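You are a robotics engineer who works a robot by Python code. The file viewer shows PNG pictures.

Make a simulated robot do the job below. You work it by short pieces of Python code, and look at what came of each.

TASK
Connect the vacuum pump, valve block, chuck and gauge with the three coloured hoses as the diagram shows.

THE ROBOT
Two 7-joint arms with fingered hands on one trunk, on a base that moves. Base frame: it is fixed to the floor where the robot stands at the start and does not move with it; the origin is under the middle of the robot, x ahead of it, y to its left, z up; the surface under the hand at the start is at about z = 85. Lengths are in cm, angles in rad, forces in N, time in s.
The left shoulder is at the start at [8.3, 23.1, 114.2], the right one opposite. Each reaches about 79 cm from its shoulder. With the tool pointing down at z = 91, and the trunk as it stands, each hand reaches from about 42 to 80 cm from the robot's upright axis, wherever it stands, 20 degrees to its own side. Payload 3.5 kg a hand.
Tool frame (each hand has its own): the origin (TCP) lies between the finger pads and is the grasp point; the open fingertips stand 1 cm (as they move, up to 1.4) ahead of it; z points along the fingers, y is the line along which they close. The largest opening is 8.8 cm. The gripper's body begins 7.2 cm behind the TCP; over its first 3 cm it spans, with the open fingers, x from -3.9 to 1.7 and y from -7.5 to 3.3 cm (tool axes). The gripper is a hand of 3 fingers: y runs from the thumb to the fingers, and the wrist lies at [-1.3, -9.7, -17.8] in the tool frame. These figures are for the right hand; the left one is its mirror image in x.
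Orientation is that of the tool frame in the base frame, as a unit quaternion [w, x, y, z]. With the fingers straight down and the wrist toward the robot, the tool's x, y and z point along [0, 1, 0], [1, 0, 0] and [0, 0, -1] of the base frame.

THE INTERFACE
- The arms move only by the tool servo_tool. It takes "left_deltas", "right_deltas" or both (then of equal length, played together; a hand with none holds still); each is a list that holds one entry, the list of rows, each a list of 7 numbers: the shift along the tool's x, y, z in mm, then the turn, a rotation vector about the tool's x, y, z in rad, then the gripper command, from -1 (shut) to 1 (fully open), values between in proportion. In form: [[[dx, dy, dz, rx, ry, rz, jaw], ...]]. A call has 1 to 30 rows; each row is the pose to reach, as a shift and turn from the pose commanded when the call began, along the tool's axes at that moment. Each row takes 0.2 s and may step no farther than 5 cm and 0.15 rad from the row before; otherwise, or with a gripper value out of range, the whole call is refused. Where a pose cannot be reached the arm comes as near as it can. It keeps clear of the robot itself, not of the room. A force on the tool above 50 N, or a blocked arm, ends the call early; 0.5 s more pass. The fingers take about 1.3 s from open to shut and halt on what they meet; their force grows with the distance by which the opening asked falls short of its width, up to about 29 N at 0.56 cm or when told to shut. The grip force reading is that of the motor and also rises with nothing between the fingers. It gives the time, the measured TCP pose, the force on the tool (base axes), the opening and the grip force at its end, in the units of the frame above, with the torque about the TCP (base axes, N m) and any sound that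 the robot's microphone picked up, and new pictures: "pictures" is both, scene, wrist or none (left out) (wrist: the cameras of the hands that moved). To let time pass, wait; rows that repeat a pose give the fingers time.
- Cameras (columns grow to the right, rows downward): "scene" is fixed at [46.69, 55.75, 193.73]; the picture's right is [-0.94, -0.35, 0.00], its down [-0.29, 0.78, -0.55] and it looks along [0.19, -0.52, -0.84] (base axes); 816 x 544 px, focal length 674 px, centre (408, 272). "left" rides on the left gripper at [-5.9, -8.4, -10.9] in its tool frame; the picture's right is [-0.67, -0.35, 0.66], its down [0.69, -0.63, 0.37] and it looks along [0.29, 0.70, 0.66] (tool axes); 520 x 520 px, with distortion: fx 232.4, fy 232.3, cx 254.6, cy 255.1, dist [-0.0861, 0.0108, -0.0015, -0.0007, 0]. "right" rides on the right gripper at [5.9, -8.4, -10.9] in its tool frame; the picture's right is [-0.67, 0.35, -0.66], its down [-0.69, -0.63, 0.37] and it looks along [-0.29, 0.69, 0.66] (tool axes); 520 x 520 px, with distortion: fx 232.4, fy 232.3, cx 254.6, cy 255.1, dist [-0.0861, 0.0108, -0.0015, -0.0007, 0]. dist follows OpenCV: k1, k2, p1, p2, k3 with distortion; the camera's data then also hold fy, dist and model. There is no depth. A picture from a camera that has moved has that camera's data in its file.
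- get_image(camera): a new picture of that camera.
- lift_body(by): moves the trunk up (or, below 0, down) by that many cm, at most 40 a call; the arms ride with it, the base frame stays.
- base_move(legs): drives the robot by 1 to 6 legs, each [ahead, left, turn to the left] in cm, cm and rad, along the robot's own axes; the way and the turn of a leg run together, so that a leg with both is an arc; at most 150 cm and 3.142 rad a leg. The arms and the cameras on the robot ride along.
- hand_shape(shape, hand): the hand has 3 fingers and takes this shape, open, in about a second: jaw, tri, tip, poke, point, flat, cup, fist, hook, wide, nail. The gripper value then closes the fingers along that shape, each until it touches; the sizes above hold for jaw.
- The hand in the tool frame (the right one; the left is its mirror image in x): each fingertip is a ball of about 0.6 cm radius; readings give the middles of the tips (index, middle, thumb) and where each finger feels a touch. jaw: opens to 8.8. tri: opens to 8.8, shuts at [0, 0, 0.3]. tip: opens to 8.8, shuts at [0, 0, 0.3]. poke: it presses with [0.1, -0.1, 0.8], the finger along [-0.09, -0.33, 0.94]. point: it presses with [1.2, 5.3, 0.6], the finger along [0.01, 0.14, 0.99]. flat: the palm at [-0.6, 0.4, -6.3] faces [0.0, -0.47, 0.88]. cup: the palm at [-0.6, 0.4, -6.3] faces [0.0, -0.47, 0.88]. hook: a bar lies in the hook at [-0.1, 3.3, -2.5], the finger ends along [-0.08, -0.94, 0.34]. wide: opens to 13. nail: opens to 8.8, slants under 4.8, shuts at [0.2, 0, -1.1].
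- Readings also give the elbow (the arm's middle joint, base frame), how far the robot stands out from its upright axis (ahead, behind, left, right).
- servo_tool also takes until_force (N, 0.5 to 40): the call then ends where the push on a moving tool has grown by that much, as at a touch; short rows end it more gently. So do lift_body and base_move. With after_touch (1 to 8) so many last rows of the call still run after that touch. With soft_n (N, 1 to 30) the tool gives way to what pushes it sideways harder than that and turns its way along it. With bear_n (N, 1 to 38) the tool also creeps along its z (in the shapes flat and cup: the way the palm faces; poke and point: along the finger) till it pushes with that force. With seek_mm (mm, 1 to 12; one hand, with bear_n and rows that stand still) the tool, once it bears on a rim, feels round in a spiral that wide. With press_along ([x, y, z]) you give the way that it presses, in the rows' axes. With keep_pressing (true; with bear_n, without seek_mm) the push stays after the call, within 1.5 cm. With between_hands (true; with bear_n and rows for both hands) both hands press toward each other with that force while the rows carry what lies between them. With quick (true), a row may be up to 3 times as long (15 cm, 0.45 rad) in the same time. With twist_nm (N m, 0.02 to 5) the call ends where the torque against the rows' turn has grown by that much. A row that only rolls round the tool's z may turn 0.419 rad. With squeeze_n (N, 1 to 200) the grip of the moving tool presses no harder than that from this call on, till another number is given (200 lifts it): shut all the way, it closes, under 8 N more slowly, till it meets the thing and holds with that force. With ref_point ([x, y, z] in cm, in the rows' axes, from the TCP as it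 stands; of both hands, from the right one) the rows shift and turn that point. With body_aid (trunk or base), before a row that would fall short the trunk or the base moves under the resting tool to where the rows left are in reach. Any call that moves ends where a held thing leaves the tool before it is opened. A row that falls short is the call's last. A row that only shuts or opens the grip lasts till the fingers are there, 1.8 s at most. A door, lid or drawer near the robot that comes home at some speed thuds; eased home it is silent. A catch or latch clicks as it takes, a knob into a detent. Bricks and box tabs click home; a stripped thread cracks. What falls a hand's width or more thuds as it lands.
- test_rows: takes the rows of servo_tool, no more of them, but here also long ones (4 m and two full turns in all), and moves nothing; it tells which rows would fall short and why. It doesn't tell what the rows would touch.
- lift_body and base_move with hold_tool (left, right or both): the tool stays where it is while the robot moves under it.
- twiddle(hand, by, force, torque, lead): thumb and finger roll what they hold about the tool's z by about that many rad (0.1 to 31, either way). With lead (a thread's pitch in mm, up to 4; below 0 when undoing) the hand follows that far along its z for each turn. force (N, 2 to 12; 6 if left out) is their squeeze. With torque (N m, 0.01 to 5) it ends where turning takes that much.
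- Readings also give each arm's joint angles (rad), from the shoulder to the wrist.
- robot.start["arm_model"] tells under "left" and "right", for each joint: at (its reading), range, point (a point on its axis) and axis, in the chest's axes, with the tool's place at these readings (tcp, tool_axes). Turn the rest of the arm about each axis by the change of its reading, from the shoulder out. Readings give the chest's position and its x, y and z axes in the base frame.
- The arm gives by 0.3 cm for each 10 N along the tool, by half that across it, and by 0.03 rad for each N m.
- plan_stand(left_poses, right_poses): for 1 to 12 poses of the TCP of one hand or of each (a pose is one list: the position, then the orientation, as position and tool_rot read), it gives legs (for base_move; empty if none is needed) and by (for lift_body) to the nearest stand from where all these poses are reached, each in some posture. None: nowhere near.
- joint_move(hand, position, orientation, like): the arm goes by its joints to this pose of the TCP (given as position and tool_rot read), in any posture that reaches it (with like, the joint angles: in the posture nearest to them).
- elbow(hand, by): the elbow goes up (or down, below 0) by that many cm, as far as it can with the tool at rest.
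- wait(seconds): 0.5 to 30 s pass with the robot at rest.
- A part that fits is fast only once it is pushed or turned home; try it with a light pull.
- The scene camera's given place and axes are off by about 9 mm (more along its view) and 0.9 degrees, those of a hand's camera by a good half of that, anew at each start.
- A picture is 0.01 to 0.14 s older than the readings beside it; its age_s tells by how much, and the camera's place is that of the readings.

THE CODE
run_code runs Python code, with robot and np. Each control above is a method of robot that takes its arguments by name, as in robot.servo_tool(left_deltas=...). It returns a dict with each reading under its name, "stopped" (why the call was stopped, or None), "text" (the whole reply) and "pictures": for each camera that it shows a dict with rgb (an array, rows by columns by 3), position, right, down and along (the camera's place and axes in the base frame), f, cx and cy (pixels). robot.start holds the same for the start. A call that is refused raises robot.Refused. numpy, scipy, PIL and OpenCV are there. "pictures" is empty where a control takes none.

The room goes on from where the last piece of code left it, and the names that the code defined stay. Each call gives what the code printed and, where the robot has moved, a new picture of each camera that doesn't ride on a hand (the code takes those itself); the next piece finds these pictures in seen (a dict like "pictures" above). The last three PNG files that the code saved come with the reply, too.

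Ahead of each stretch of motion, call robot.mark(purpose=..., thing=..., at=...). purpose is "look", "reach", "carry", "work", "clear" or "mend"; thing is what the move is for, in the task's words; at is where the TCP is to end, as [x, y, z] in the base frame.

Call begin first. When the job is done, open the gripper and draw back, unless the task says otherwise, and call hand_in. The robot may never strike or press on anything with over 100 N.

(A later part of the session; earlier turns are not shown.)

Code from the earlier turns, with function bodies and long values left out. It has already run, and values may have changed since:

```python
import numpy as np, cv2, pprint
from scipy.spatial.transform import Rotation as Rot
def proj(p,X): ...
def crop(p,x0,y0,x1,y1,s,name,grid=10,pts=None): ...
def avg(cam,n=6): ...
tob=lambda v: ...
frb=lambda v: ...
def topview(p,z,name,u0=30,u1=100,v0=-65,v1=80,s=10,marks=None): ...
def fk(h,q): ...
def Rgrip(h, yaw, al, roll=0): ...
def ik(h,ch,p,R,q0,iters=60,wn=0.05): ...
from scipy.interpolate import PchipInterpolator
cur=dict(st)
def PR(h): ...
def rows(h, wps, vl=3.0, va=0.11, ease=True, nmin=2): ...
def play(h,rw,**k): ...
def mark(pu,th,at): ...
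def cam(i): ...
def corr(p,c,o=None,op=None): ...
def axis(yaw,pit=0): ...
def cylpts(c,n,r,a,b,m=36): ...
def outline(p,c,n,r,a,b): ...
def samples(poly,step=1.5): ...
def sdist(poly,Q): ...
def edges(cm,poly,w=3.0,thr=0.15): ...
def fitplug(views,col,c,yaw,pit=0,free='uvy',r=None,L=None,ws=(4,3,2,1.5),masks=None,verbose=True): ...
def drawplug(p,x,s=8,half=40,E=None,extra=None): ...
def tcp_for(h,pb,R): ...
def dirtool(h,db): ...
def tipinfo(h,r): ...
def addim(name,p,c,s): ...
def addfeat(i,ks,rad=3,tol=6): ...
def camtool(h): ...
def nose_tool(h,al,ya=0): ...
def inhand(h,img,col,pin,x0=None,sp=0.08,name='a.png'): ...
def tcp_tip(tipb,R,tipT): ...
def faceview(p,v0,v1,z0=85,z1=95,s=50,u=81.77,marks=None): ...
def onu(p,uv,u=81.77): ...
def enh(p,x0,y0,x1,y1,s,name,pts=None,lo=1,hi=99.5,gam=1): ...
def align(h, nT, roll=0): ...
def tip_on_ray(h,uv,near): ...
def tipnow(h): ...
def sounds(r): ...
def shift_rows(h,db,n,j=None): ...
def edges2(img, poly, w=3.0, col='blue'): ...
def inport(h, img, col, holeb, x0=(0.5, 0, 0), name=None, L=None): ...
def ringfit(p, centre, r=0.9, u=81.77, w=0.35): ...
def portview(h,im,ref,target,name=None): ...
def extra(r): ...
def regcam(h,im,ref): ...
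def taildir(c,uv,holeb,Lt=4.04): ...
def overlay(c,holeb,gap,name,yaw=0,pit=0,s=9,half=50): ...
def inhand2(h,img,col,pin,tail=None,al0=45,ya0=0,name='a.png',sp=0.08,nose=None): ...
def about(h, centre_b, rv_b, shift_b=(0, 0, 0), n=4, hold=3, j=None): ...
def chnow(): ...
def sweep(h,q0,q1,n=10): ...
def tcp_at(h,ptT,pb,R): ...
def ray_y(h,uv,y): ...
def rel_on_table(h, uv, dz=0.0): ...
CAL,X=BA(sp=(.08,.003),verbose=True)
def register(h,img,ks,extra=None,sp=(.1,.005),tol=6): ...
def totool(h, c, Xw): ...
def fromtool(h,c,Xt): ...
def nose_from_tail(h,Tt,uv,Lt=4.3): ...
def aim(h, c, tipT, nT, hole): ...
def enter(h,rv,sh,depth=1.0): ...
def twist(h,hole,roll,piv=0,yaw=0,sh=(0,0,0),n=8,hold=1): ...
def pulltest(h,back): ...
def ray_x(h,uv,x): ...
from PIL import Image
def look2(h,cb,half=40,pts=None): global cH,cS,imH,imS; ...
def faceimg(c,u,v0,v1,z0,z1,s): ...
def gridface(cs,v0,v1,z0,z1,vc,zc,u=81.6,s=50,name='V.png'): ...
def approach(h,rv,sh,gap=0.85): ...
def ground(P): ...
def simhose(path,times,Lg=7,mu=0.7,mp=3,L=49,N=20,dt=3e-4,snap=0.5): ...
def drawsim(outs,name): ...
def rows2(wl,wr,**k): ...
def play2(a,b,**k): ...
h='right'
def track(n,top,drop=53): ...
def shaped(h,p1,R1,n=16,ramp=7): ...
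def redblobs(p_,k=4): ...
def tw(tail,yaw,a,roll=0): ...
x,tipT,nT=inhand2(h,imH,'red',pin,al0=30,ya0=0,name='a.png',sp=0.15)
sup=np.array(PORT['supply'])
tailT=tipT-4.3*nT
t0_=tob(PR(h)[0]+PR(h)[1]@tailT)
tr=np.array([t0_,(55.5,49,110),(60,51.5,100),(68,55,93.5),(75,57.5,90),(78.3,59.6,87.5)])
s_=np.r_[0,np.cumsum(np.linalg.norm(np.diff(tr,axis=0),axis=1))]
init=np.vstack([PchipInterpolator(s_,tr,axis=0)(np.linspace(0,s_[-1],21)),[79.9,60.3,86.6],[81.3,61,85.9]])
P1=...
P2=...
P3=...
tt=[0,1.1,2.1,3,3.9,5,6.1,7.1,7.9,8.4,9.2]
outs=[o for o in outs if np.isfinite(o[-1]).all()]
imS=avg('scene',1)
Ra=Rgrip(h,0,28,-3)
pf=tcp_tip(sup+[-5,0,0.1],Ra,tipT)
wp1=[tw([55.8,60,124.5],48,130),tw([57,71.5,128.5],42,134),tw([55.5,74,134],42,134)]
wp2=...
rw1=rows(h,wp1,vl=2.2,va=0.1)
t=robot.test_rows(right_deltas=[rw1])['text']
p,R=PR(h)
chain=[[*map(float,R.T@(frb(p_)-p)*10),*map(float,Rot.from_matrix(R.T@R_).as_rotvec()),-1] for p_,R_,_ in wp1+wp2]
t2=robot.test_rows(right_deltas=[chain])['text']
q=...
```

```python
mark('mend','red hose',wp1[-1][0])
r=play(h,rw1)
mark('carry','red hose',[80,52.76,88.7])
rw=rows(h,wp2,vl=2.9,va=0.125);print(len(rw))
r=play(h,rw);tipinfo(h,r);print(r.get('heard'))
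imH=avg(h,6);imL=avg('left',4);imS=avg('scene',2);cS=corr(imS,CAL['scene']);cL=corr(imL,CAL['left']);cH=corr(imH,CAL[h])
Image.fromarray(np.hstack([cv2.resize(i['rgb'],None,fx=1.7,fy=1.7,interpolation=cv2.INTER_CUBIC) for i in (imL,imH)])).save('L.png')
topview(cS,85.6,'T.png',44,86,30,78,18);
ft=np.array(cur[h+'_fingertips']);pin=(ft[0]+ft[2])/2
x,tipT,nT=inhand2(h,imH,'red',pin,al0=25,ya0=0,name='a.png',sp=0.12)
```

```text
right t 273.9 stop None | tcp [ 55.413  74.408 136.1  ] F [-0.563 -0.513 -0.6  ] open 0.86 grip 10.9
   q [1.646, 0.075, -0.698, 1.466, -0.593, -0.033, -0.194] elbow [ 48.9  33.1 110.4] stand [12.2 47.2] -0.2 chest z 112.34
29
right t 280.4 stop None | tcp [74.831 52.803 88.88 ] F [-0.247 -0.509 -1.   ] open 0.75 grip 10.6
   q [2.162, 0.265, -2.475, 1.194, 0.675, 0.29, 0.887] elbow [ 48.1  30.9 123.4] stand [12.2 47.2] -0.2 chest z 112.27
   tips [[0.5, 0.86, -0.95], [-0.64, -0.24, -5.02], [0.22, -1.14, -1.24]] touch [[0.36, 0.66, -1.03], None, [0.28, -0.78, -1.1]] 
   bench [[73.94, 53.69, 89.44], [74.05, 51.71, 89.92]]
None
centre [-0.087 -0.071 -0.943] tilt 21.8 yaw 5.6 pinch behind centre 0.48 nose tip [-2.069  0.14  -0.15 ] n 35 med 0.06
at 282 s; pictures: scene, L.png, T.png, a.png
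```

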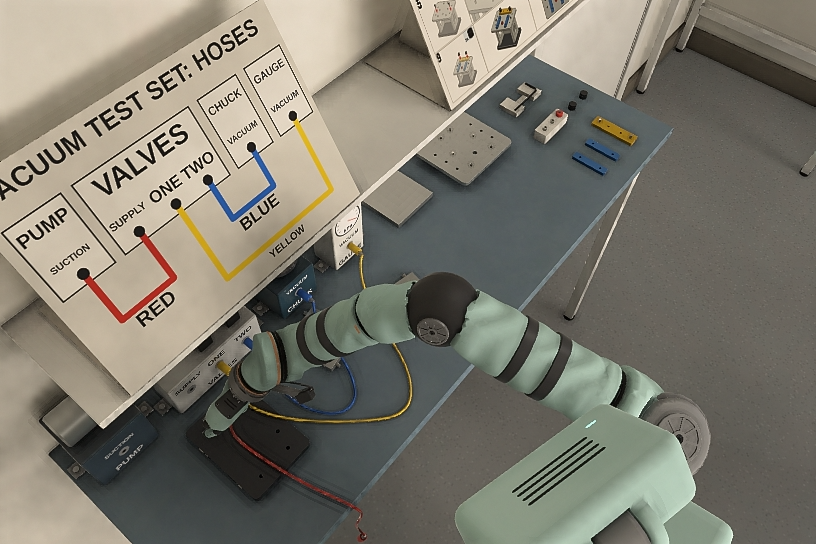

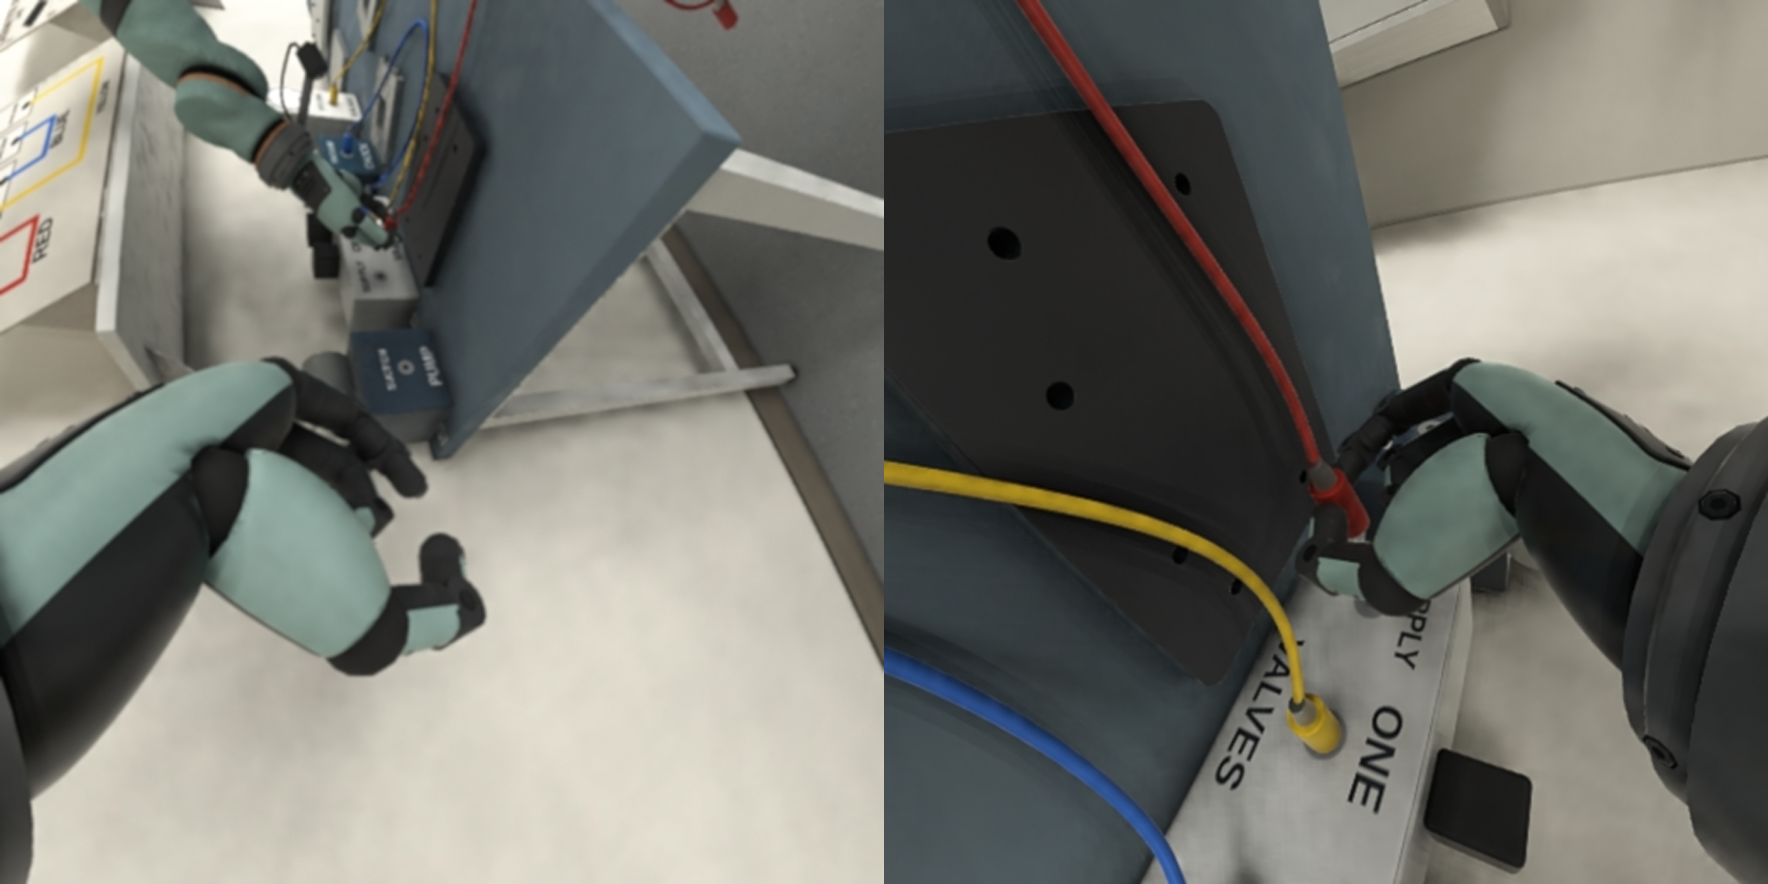

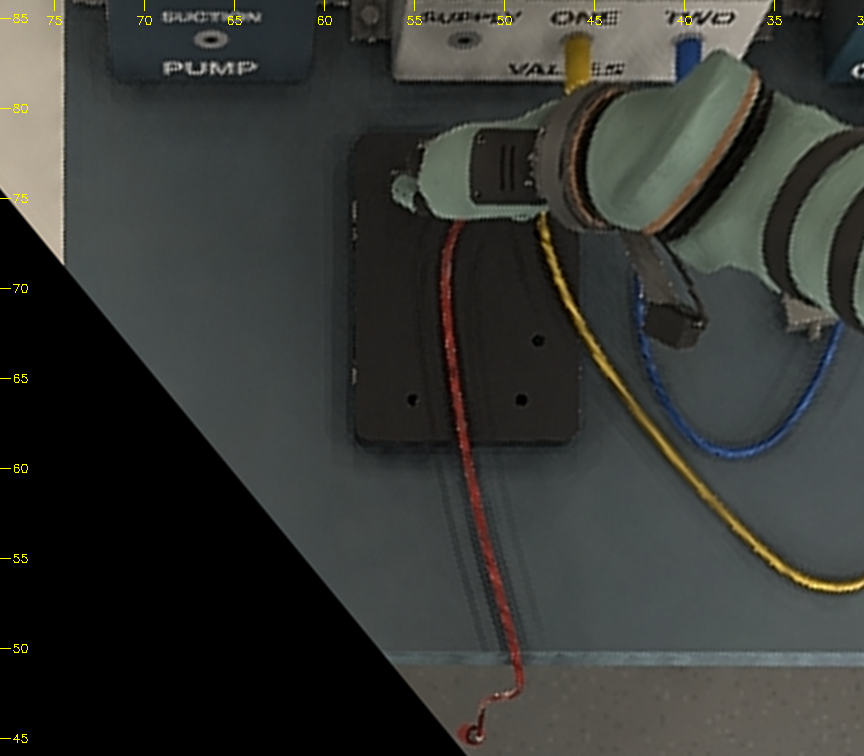

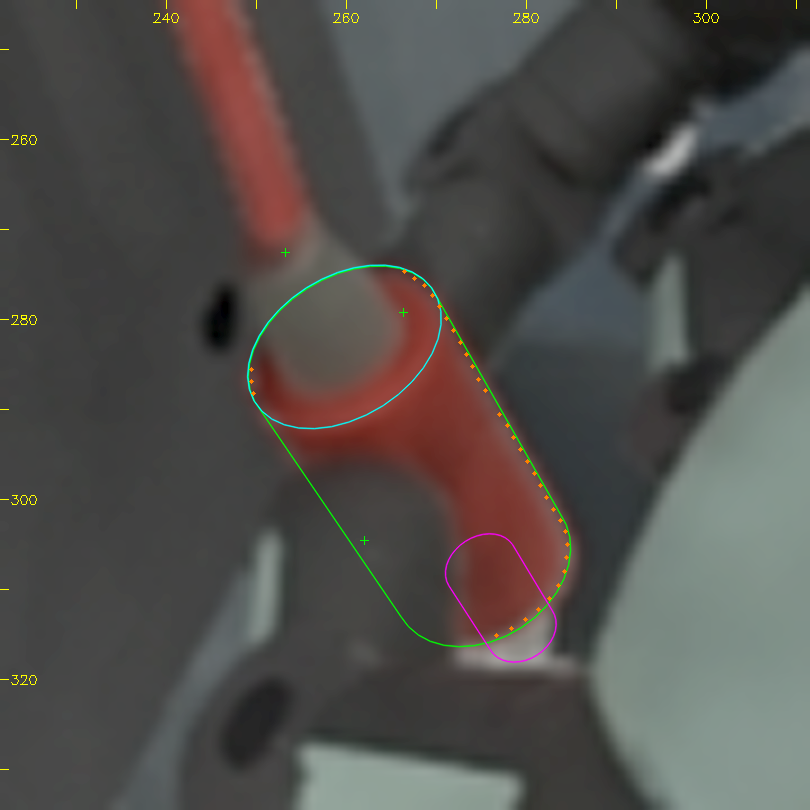

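```python
imH=avg(h,8);cH=corr(imH,CAL[h])
x,tipT,nT=inhand2(h,imH,'red',pin+[-0.08,0,0.06],tail=np.array([252.6,272.3]),al0=22,ya0=2,name='a.png',sp=0.1,nose=np.array([279.2,314.0]))
c2=register(h,imH,['bp1','bp2','bp3','bp4'])
rv,sh=aim(h,c2,tipT,nT,sup)
gridface([c2,cL],42,57,84.5,95,53,90,u=81.7)
def clear_shelf(q):
    cp,cR=chnow();t,Rr,pts,_=fk(h,q);P=tob(pts@cR.T+cp);S=P[3]+np.linspace(0,1,30)[:,None]*(P[5]-P[3])
    du=np.maximum(71.8-S[:,0],0);dz=np.maximum(np.maximum(114.7-S[:,2],S[:,2]-116.6),0);return np.hypot(du,dz).min().round(1),P[3].round(0),P[5].round(0)
for al,ro,du in [(23,-12,0),(23,-3,0),(31,12,0.9),(31,20,0.9),(31,-25,0.9),(23,8,0),(31,-15,0.9)]:
    R_=Rgrip(h,-3,al,ro);p_=tcp_tip(sup+[du+0.2,0,0],R_,tipT)
    q,e,pts,m=ik(h,chnow(),frb(p_),R_,cur['right_joint angles'],wn=0.0);print(al,ro,q.round(2),round(e,2),round(m,2),clear_shelf(q))
```

```text
centre [-0.067 -0.078 -0.956] tilt 21.5 yaw 5.7 pinch behind centre 0.36 nose tip [-2.054  0.136 -0.175] n 35 med 0.07
   reg 1 [-0.004  0.27  -0.011 -0.009 -0.    -0.   ] 0.2
   turn [ 0.   6.7 -5.6] to hole [ 4.93 -0.26 -0.37]
23 -12 [ 1.92  0.04 -2.57  0.43 -0.14  0.87  1.48] 0.01 0.0 (np.float64(6.8), array([ 49.,  35., 114.]), array([ 74.,  47., 107.]))
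23 -3 [ 1.97  0.13 -2.57  0.62  0.21  0.71  1.29] 0.01 0.0 (np.float64(7.4), array([ 49.,  33., 116.]), array([ 74.,  44., 106.]))
31 12 [ 1.88  0.31 -2.27  0.85  0.65  0.41  0.72] 0.0 0.3 (np.float64(10.6), array([ 50.,  28., 115.]), array([ 72.,  41., 102.]))
31 20 [ 1.77  0.39 -2.06  0.86  0.64  0.41  0.58] 0.0 0.5 (np.float64(12.3), array([ 51.,  26., 113.]), array([ 72.,  39., 100.]))
31 -25 [ 1.82 -0.09 -2.52  0.13 -0.59  1.03  1.54] 0.19 0.04 (np.float64(7.6), array([ 47.,  38., 109.]), array([ 73.,  50., 107.]))
23 8 [ 1.95  0.2  -2.54  0.73  0.6   0.66  0.95] 0.0 0.02 (np.float64(8.7), array([ 50.,  31., 116.]), array([ 74.,  41., 104.]))
31 -15 [ 1.98  0.06 -2.57  0.58 -0.16  0.65  1.53] 0.01 0.0 (np.float64(7.6), array([ 48.,  35., 115.]), array([ 73.,  48., 106.]))
at 282 s; pictures: a.png, V.png
```

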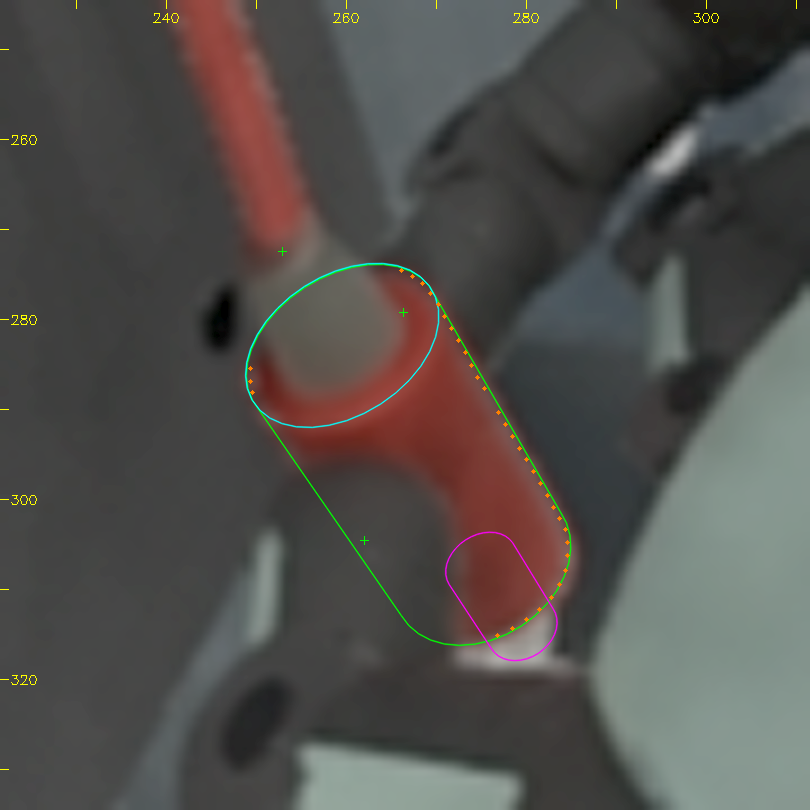

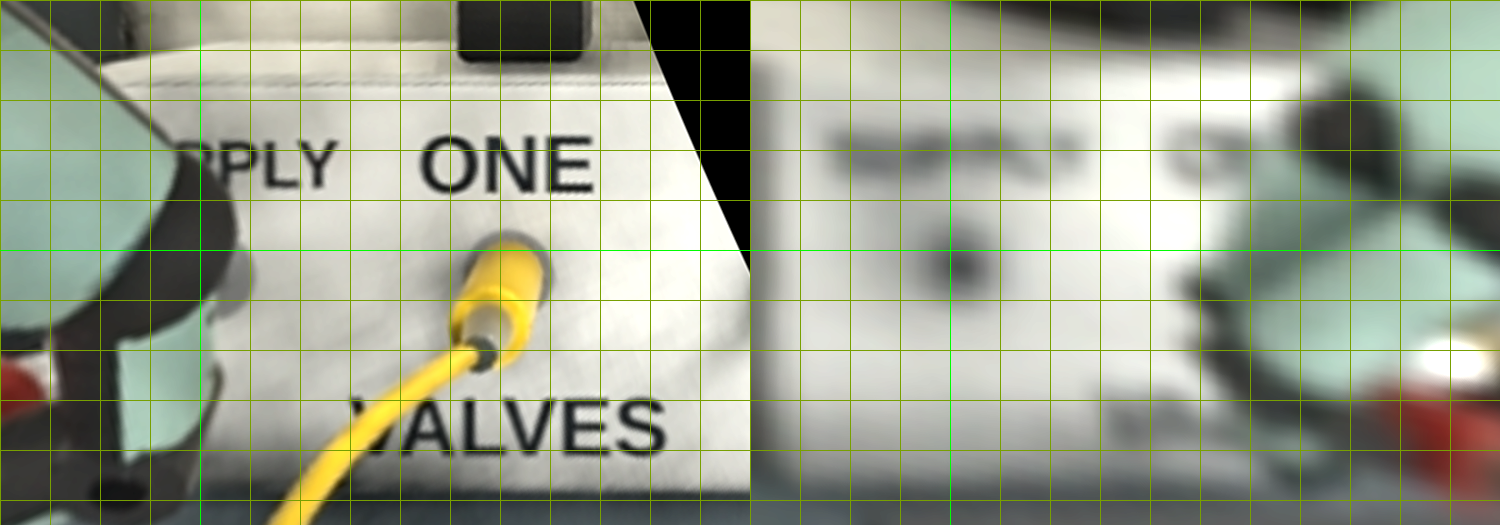

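```python
holeR=np.array([81.69,52.83,89.50])
rv,sh=aim(h,c2,tipT,nT,holeR)
rv=np.array([-3,rv[1]*0.65,rv[2]*0.9])
p,R=PR(h);C=p+R@tipT;Q=Rot.from_rotvec(frb(np.radians(rv))).as_matrix();R2=Q@R;p2=tob(C+Q@(p-C))
chk=rows(h,[(p2+sh-[0.85,0,0],R2,None),(p2+sh+[1.3,0,0],R2,None)],vl=1.0,va=0.05);t=robot.test_rows(right_deltas=[chk])['text'];print(t[:400])
if t.startswith('every'):
    r=approach(h,rv,sh);print(clear_shelf(cur['right_joint angles']))
    imH=avg(h,8);cH=corr(imH,CAL[h]);ft=np.array(cur[h+'_fingertips']);pin=(ft[0]+ft[2])/2
    x,tipT,nT=inhand2(h,imH,'red',pin+[-0.08,0,0.06],al0=21,ya0=5,name='a.png',sp=0.1)
    gridface([c2,cH],42,57,84.5,95,53,90,u=81.7)
```

```text
turn [ 0.   6.7 -5.6] to hole [ 4.92 -0.19 -0.4 ]
every row is in reach
right fingertips at the last pose, as now bent (base frame): [[93.6, 24.6, 89.3], [92.8, 24.2, 93.4], [92.9, 22.7, 89.7]]
right t 284.3 stop None | tcp [78.932 52.879 88.54 ] F [-0.283 -0.098  0.4  ] open 0.79 grip 11.1
   q [2.066, 0.133, -2.574, 0.801, 0.208, 0.567, 1.382] elbow [ 48.6  33.5 118.7] stand [12.2 47.2] -0.2 chest z 112.23
   tips [[0.28, 0.88, -1.1], [-0.64, -0.24, -5.02], [0.28, -1.17, -1.24]] touch [[0.15, 0.58, -1.11], None, [0.31, -0.8, -1.19]] 
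   bench [[78.31, 53.9, 89.33], [78.09, 51.89, 89.68]]
[80.747 52.978 89.521]
(np.float64(7.1), array([ 49.,  34., 119.]), array([ 72.,  46., 107.]))
centre [-0.076 -0.169 -0.953] tilt 22.3 yaw -1.6 pinch behind centre 0.32 nose tip [-2.059 -0.228 -0.139] n 38 med 0.17
at 286 s; pictures: scene, a.png, V.png
```

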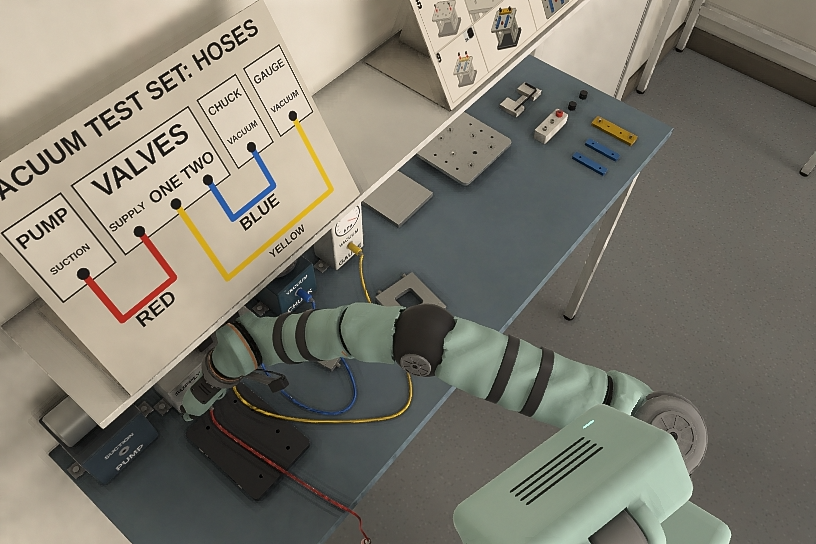

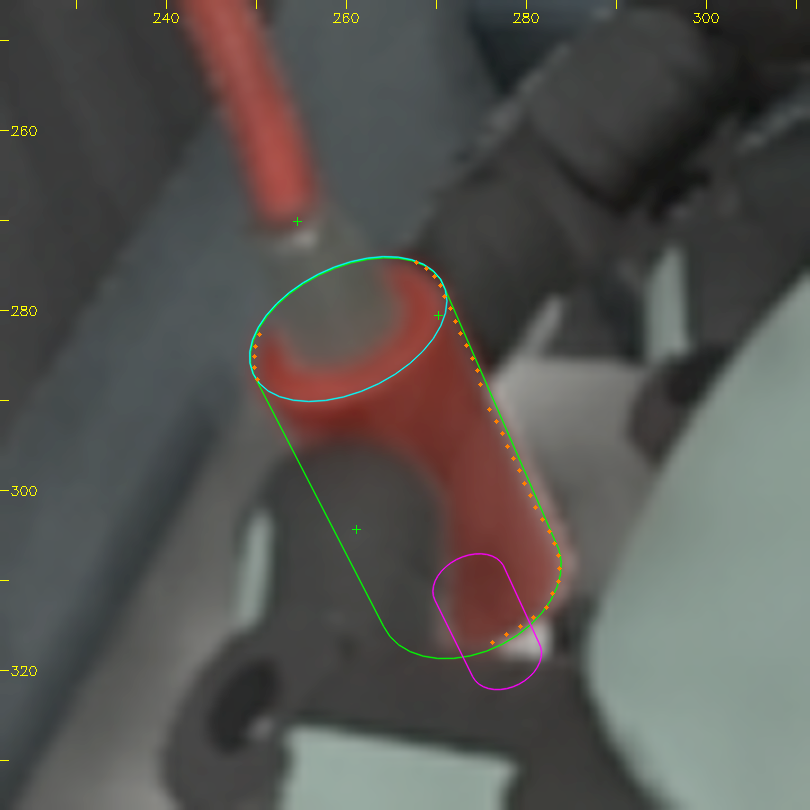

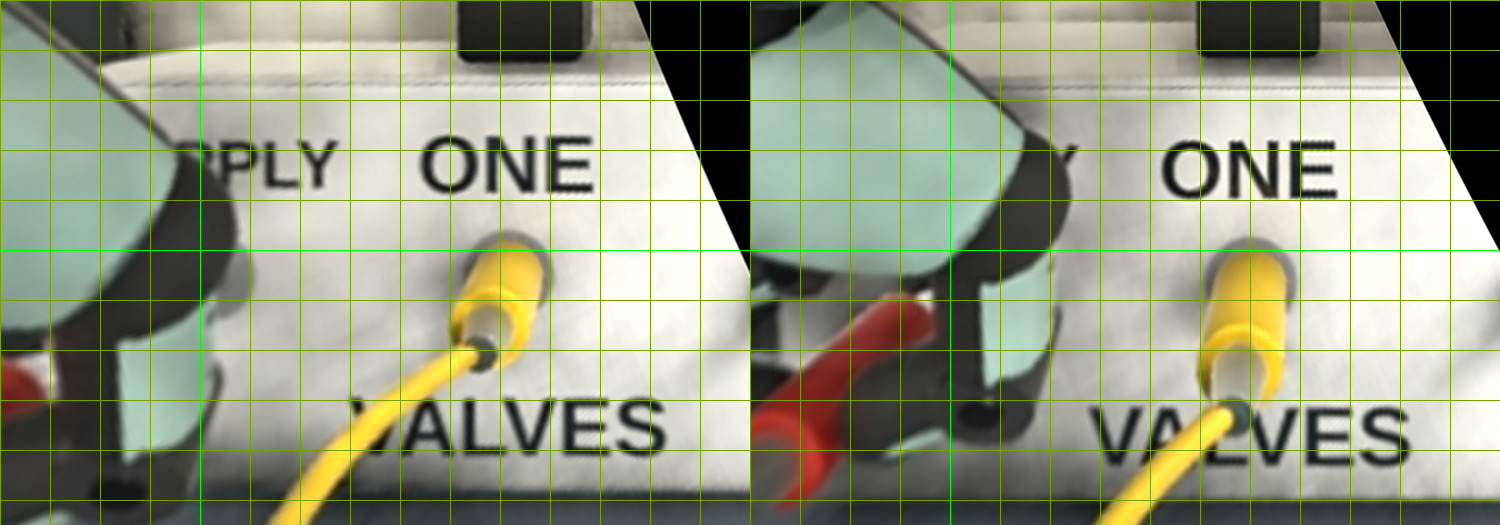

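```python
x,tipT,nT=inhand2(h,imH,'red',pin+[-0.08,0,0.06],tail=np.array([253.5,270.8]),al0=21,ya0=1,name='a.png',sp=0.1,nose=np.array([278.6,316.2]))
def fpt(xy,v1=57,z1=95,u=81.7): return np.array([u,v1-xy[0]/50,z1-xy[1]/50])
pairs=[((511.5,273),(501,282)),((341,140),(327,146)),((354,398),(340,407)),((425,162),(412,170)),((597,135),(586,142))]
ex=[(frb(fpt(a)),proj(cH,frb(fpt(b)))[0]) for a,b in pairs]
c3=register(h,imH,['bp1','bp2','bp3','bp4'],extra=ex)
rv,sh=aim(h,c3,tipT,nT,sup)
overlay(c3,sup,1.65,'b.png');
imL=avg('left',8);cL=corr(imL,CAL['left']);p,R=PR(h)
P=np.array([p+R@tipT,p+R@(tipT-4.3*nT),frb(sup)]);u,v=proj(cL,P)[0]
b=crop(cL,int(u-25),int(v-30),int(u+25),int(v+20),16,None,pts=proj(cL,P));Image.fromarray(np.clip(255*(b/255.)**0.7,0,255).astype(np.uint8)).save('V.png')
```

```text
centre [-0.053 -0.153 -0.974] tilt 22.4 yaw 1.5 pinch behind centre 0.29 nose tip [-2.036 -0.099 -0.159] n 37 med 0.35
   reg 8 [ 0.072  0.094  0.052 -0.014  0.001  0.005] 1.52
   turn [-0.   1.7  3.7] to hole [ 0.84  0.13 -0.03]
at 286 s; pictures: a.png, b.png, V.png
```

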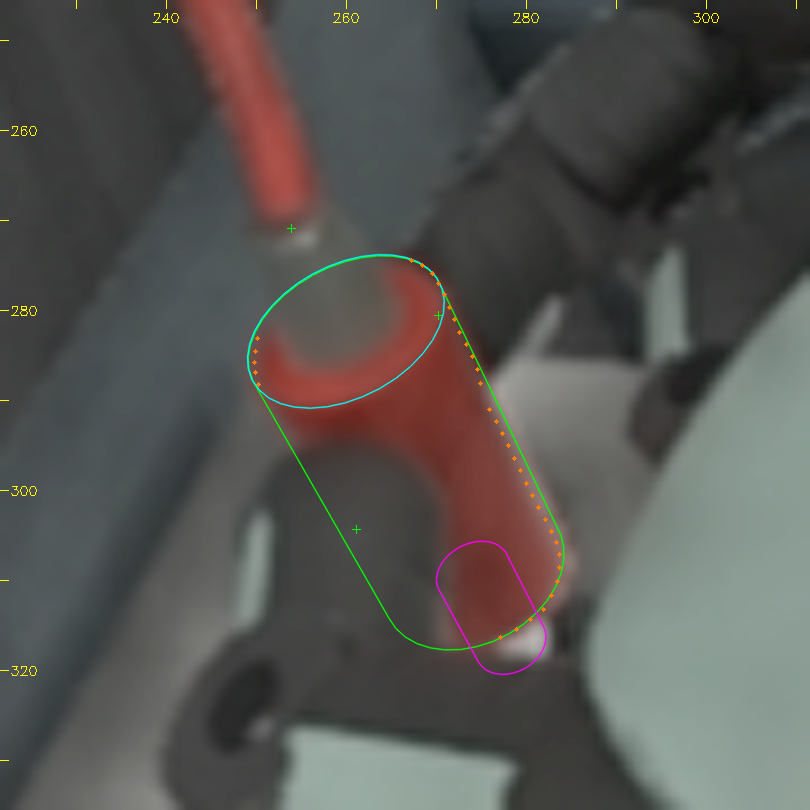

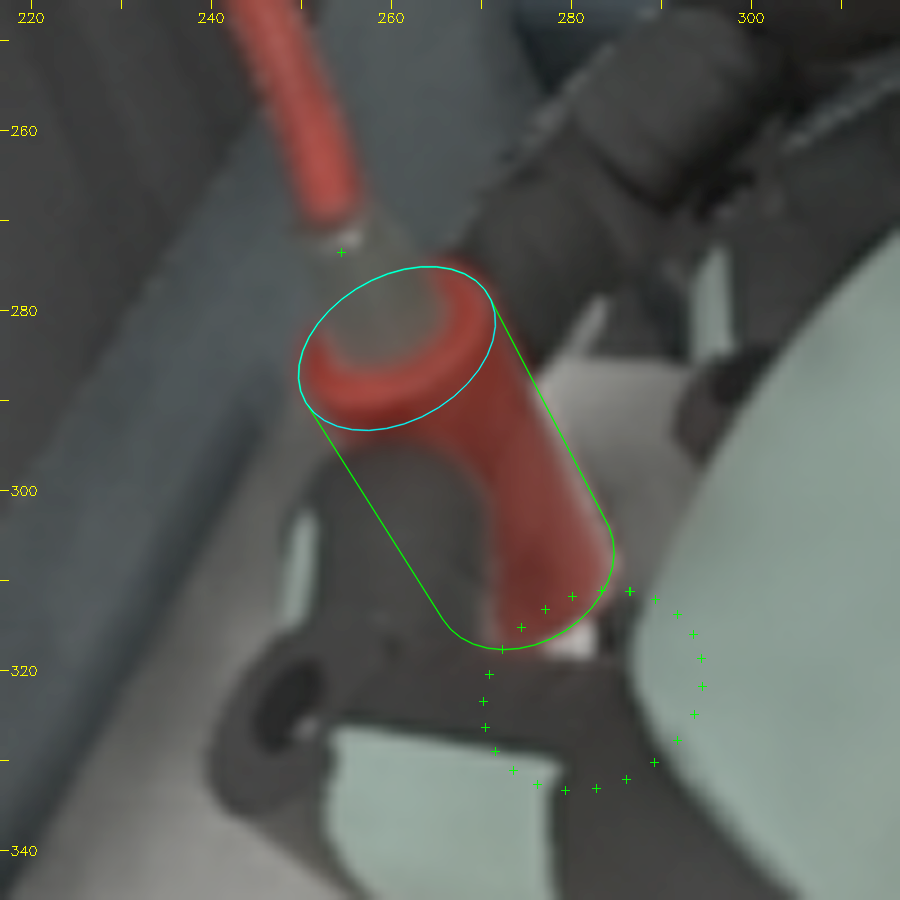

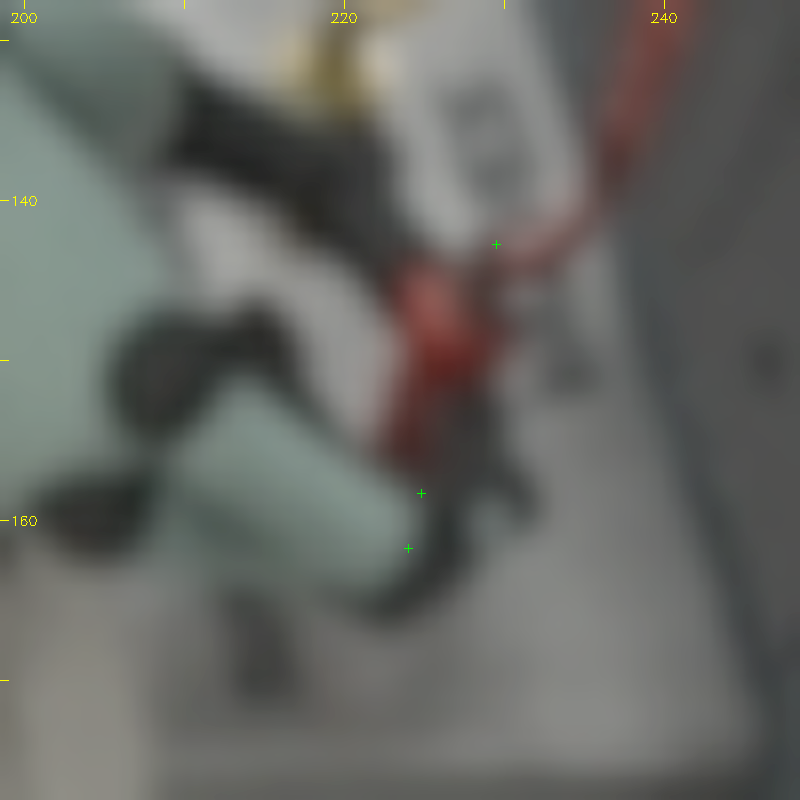

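```python
r=enter(h,np.array([0,0.6,3.0]),np.array([0.84,0.11,-0.03]));print(clear_shelf(cur['right_joint angles']))
from scipy.ndimage import gaussian_filter
def track_feats(c_old,im_new,cam,Xs,u=81.7):
    # refine where face features lie in a new picture, by matching rectified patches
    cn=corr(im_new,CAL[cam]);out=[]
    for Xw in Xs:
        b=tob(Xw);g=lambda c,m:cv2.cvtColor(faceimg(c,u,b[1]-m,b[1]+m,b[2]-m,b[2]+m,50),cv2.COLOR_RGB2GRAY).astype(np.float32)
        T_=g(c_old,0.6);I_=g(cn,1.1);M=cv2.matchTemplate(I_,T_,cv2.TM_CCOEFF_NORMED);_,mx,_,(ix,iy)=cv2.minMaxLoc(M)
        if mx>0.8: out.append((Xw,proj(cn,frb(b+[0,-(ix-25)/50,-(iy-25)/50]))[0]))
    return out
FX=[frb(fpt(a)) for a in [(455,163),(520,163),(580,163),(385,425),(580,425),(645,425)]]
imH=avg(h,6);ex=track_feats(c3,imH,h,FX);c4=register(h,imH,['bp1','bp2','bp3','bp4'],extra=ex)
overlay(c4,sup,0.6,'b.png');print(tob(fromtool(h,c4,tipT)))
hp=tipnow(h);hp[0]=81.69
rw=twist(h,hp,26,piv=9,yaw=0);print(robot.test_rows(right_deltas=[rw])['text'][:300])
p,R=PR(h);R2=R@Rot.from_rotvec(rw[-1][3:6]).as_matrix();print('tilt now',np.degrees(np.arcsin(tob(R[:,2])[0])),'end',np.degrees(np.arcsin(tob(R2[:,2])[0])),'roll',np.degrees(np.arcsin(R[2,1])),np.degrees(np.arcsin(R2[2,1])))
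```

```text
right t 287.7 stop stopped in row 7 (right hand): the force on the tool changed by as much as was asked; the commanded pose now lies on the row's line, as far along as the tool got | tcp [80.136 52.947 88.54 ] F [-1.276 -1.817 -0.1  ] open 0.79 grip 20.9
   q [1.963, 0.134, -2.463, 0.613, -0.031, 0.714, 1.395] elbow [ 49.2  33.2 115.9] stand [12.2 47.2] -0.2 chest z 112.27
   tips [[0.44, 0.92, -1.06], [-0.64, -0.24, -5.02], [0.26, -1.1, -1.08]] touch [[0.35, 0.52, -1.09], None, [0.31, -0.79, -1.25]] 
   bench [[79.34, 53.97, 89.24], [79.43, 51.96, 89.53]]
   tip [81.938 52.89  89.506] None
(np.float64(7.0), array([ 49.,  33., 116.]), array([ 74.,  45., 107.]))
   reg 8 [ 0.031  0.077 -0.037 -0.014  0.001  0.001] 1.87
[81.939 52.681 89.455]
   end wrist [ 71.5  39.  100.3] camera [69.2 43.7 91.7]
every row is in reach
right fingertips at the last pose, as now bent (base frame): [[92.5, 24.9, 89.7], [90.6, 23.1, 93.0], [91.9, 23.1, 89.2]]
tilt now 23.43237495911492 end 32.42674464221998 roll -5.828833661507441 20.158082522461015
at 288 s; pictures: scene, b.png
```

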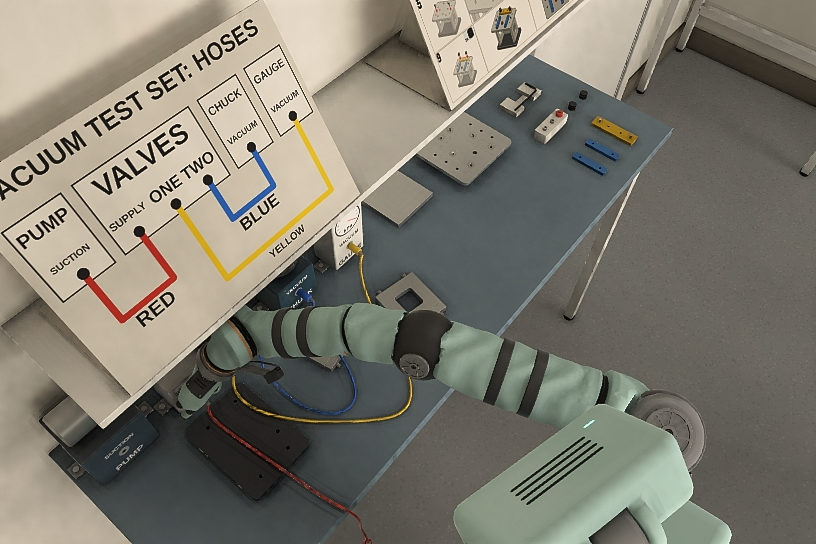

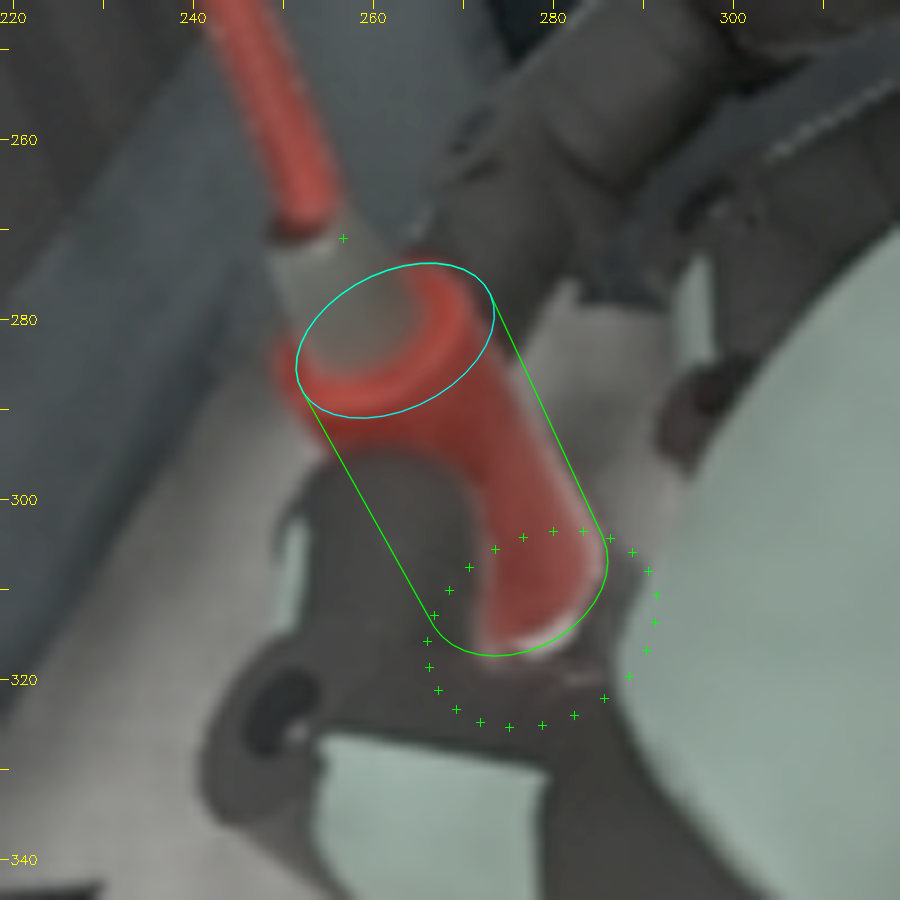

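```python
rw=twist(h,hp,25,piv=9,yaw=0,sh=(0,0,0.12))
mark('work','red hose',tob(PR(h)[0])+[0.6,0,0])
r=play(h,rw,bear_n=18,press_along=dirtool(h,[1,0,0]));tipinfo(h,r);print(r.get('heard'),tipnow(h),clear_shelf(cur['right_joint angles']))
imH=avg(h,6);ex=track_feats(c3,imH,h,FX);c4=register(h,imH,['bp1','bp2','bp3','bp4'],extra=ex)
overlay(c4,sup,0.05,'b.png');
Image.fromarray(cv2.resize(imH['rgb'],None,fx=1.7,fy=1.7,interpolation=cv2.INTER_CUBIC)).save('L.png')
```

```text
end wrist [ 71.5  39.2 100.6] camera [69.2 43.7 91.9]
right t 289.7 stop None | tcp [80.688 53.614 88.89 ] F [-16.327   3.447  -3.7  ] open 0.83 grip 24.0
   q [1.707, 0.435, -1.833, 0.906, 0.108, 0.33, 0.935] elbow [ 50.3  23.8 112. ] stand [12.2 47.2] -0.2 chest z 112.12
   tips [[0.27, 0.93, -1.13], [-0.66, -0.2, -4.91], [0.59, -1.01, -1.17]] touch [[0.0, 0.48, -0.81], None, [0.48, -0.65, -1.02]] 
   bench [[79.88, 54.26, 89.96], [79.54, 52.47, 89.21]]
None [82.321 53.085 90.002] (np.float64(12.3), array([ 50.,  24., 112.]), array([ 72.,  39., 101.]))
   reg 7 [ 0.022  0.104 -0.123 -0.009 -0.003 -0.004] 0.41
at 290 s; pictures: scene, b.png, L.png
```

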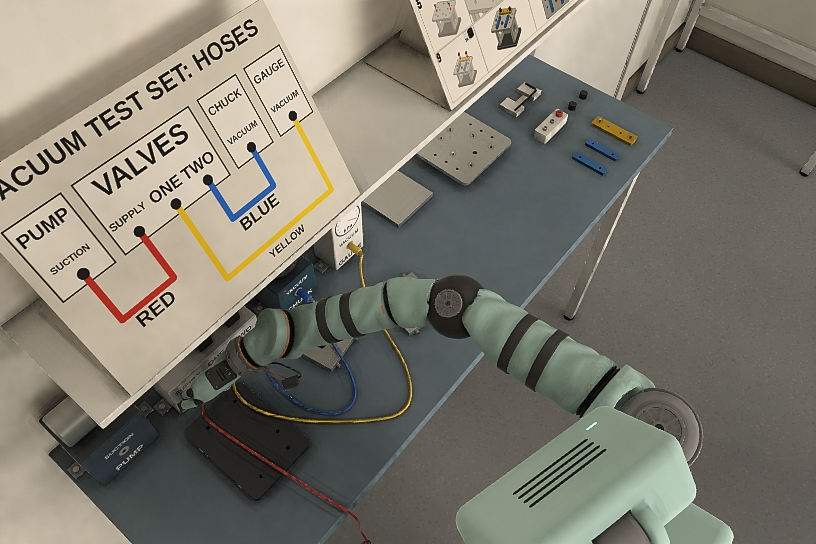

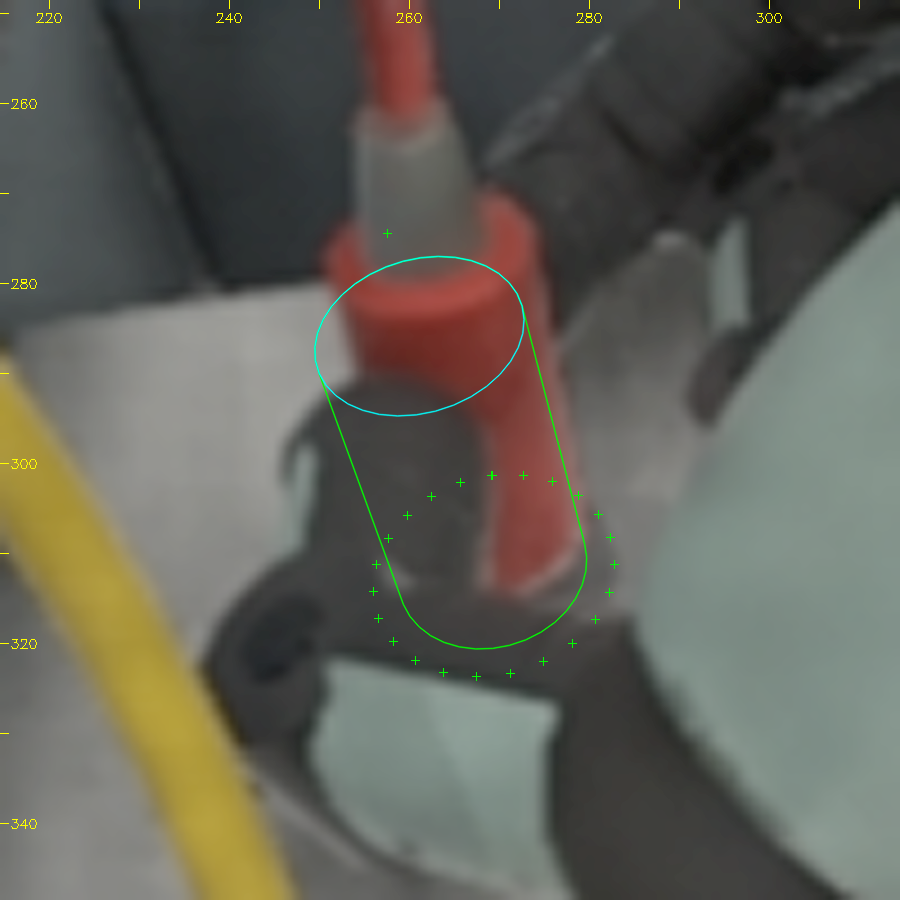

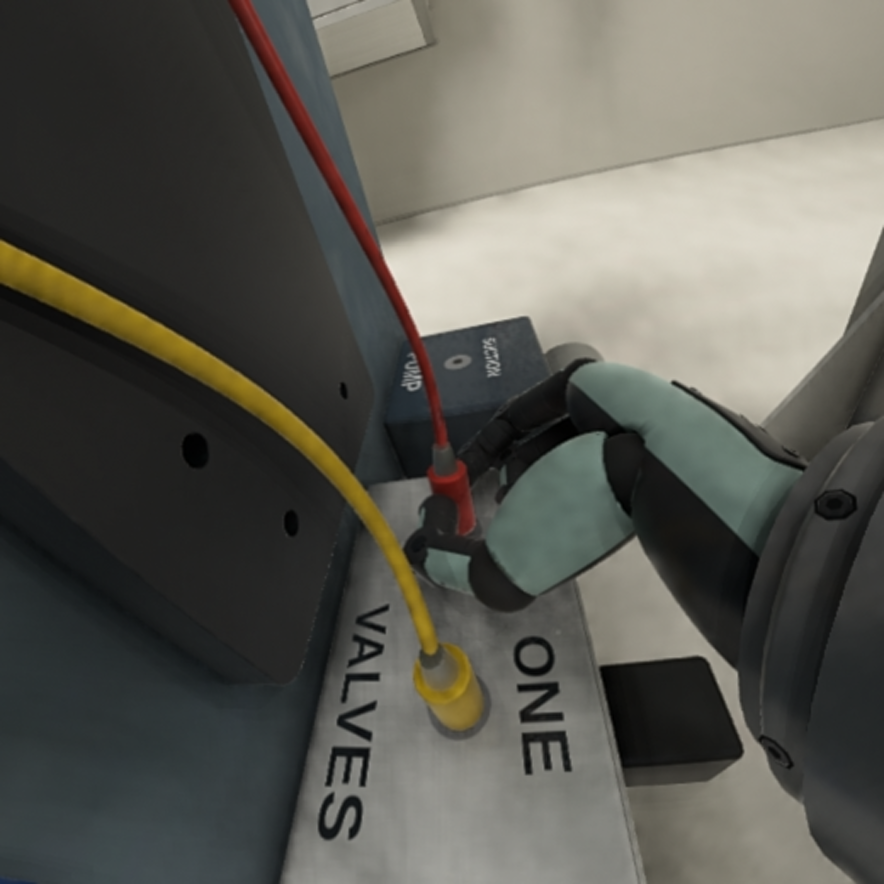

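```python
ft=np.array(cur[h+'_fingertips']);pin=(ft[0]+ft[2])/2
x,tipT2,nT2=inhand2(h,imH,'red',pin+[-0.08,0,0.06],tail=np.array([259.3,261.5]),al0=30,ya0=-10,name='a.png',sp=0.1)
print('nose',tob(fromtool(h,c4,tipT2)),'tail',tob(fromtool(h,c4,tipT2-4.3*nT2)),'pin',tob(fromtool(h,c4,pin)))
aim(h,c4,tipT2,nT2,sup)
print(cur[h+'_force'] if h+'_force' in cur else [k for k in cur if k.startswith(h)])
imS=avg('scene',6);cS=corr(imS,CAL['scene']);u,v=proj(cS,frb(sup))[0]
b=crop(cS,int(u-15),int(v-15),int(u+35),int(v+35),16,None,pts=proj(cS,frb(np.array([sup-[d_,0,0] for d_ in (0,1,2,3,4)]))));Image.fromarray(np.clip(255*(b/255.)**0.7,0,255).astype(np.uint8)).save('V.png')
```

```text
centre [ 0.257 -0.072 -1.046] tilt 30.9 yaw -10.0 pinch behind centre 0.11 nose tip [-1.555 -0.443  0.04 ] n 42 med 0.08
nose [82.132 52.652 89.503] tail [77.923 53.514 89.691] pin [79.832 53.12  89.605]
   turn [ 0.  -2.5 11.5] to hole [-0.44  0.11  0.03]
['right_position', 'right_tool_rot', 'right_ft_force', 'right_ft_torque', 'right_opening', 'right_grasp_force', 'right_shape', 'right_fingertips', 'right_joint angles', 'right_elbow', 'right_mean force', "right joints allow a turn about the tool's z of", 'right_touch']
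at 290 s; pictures: a.png, V.png
```

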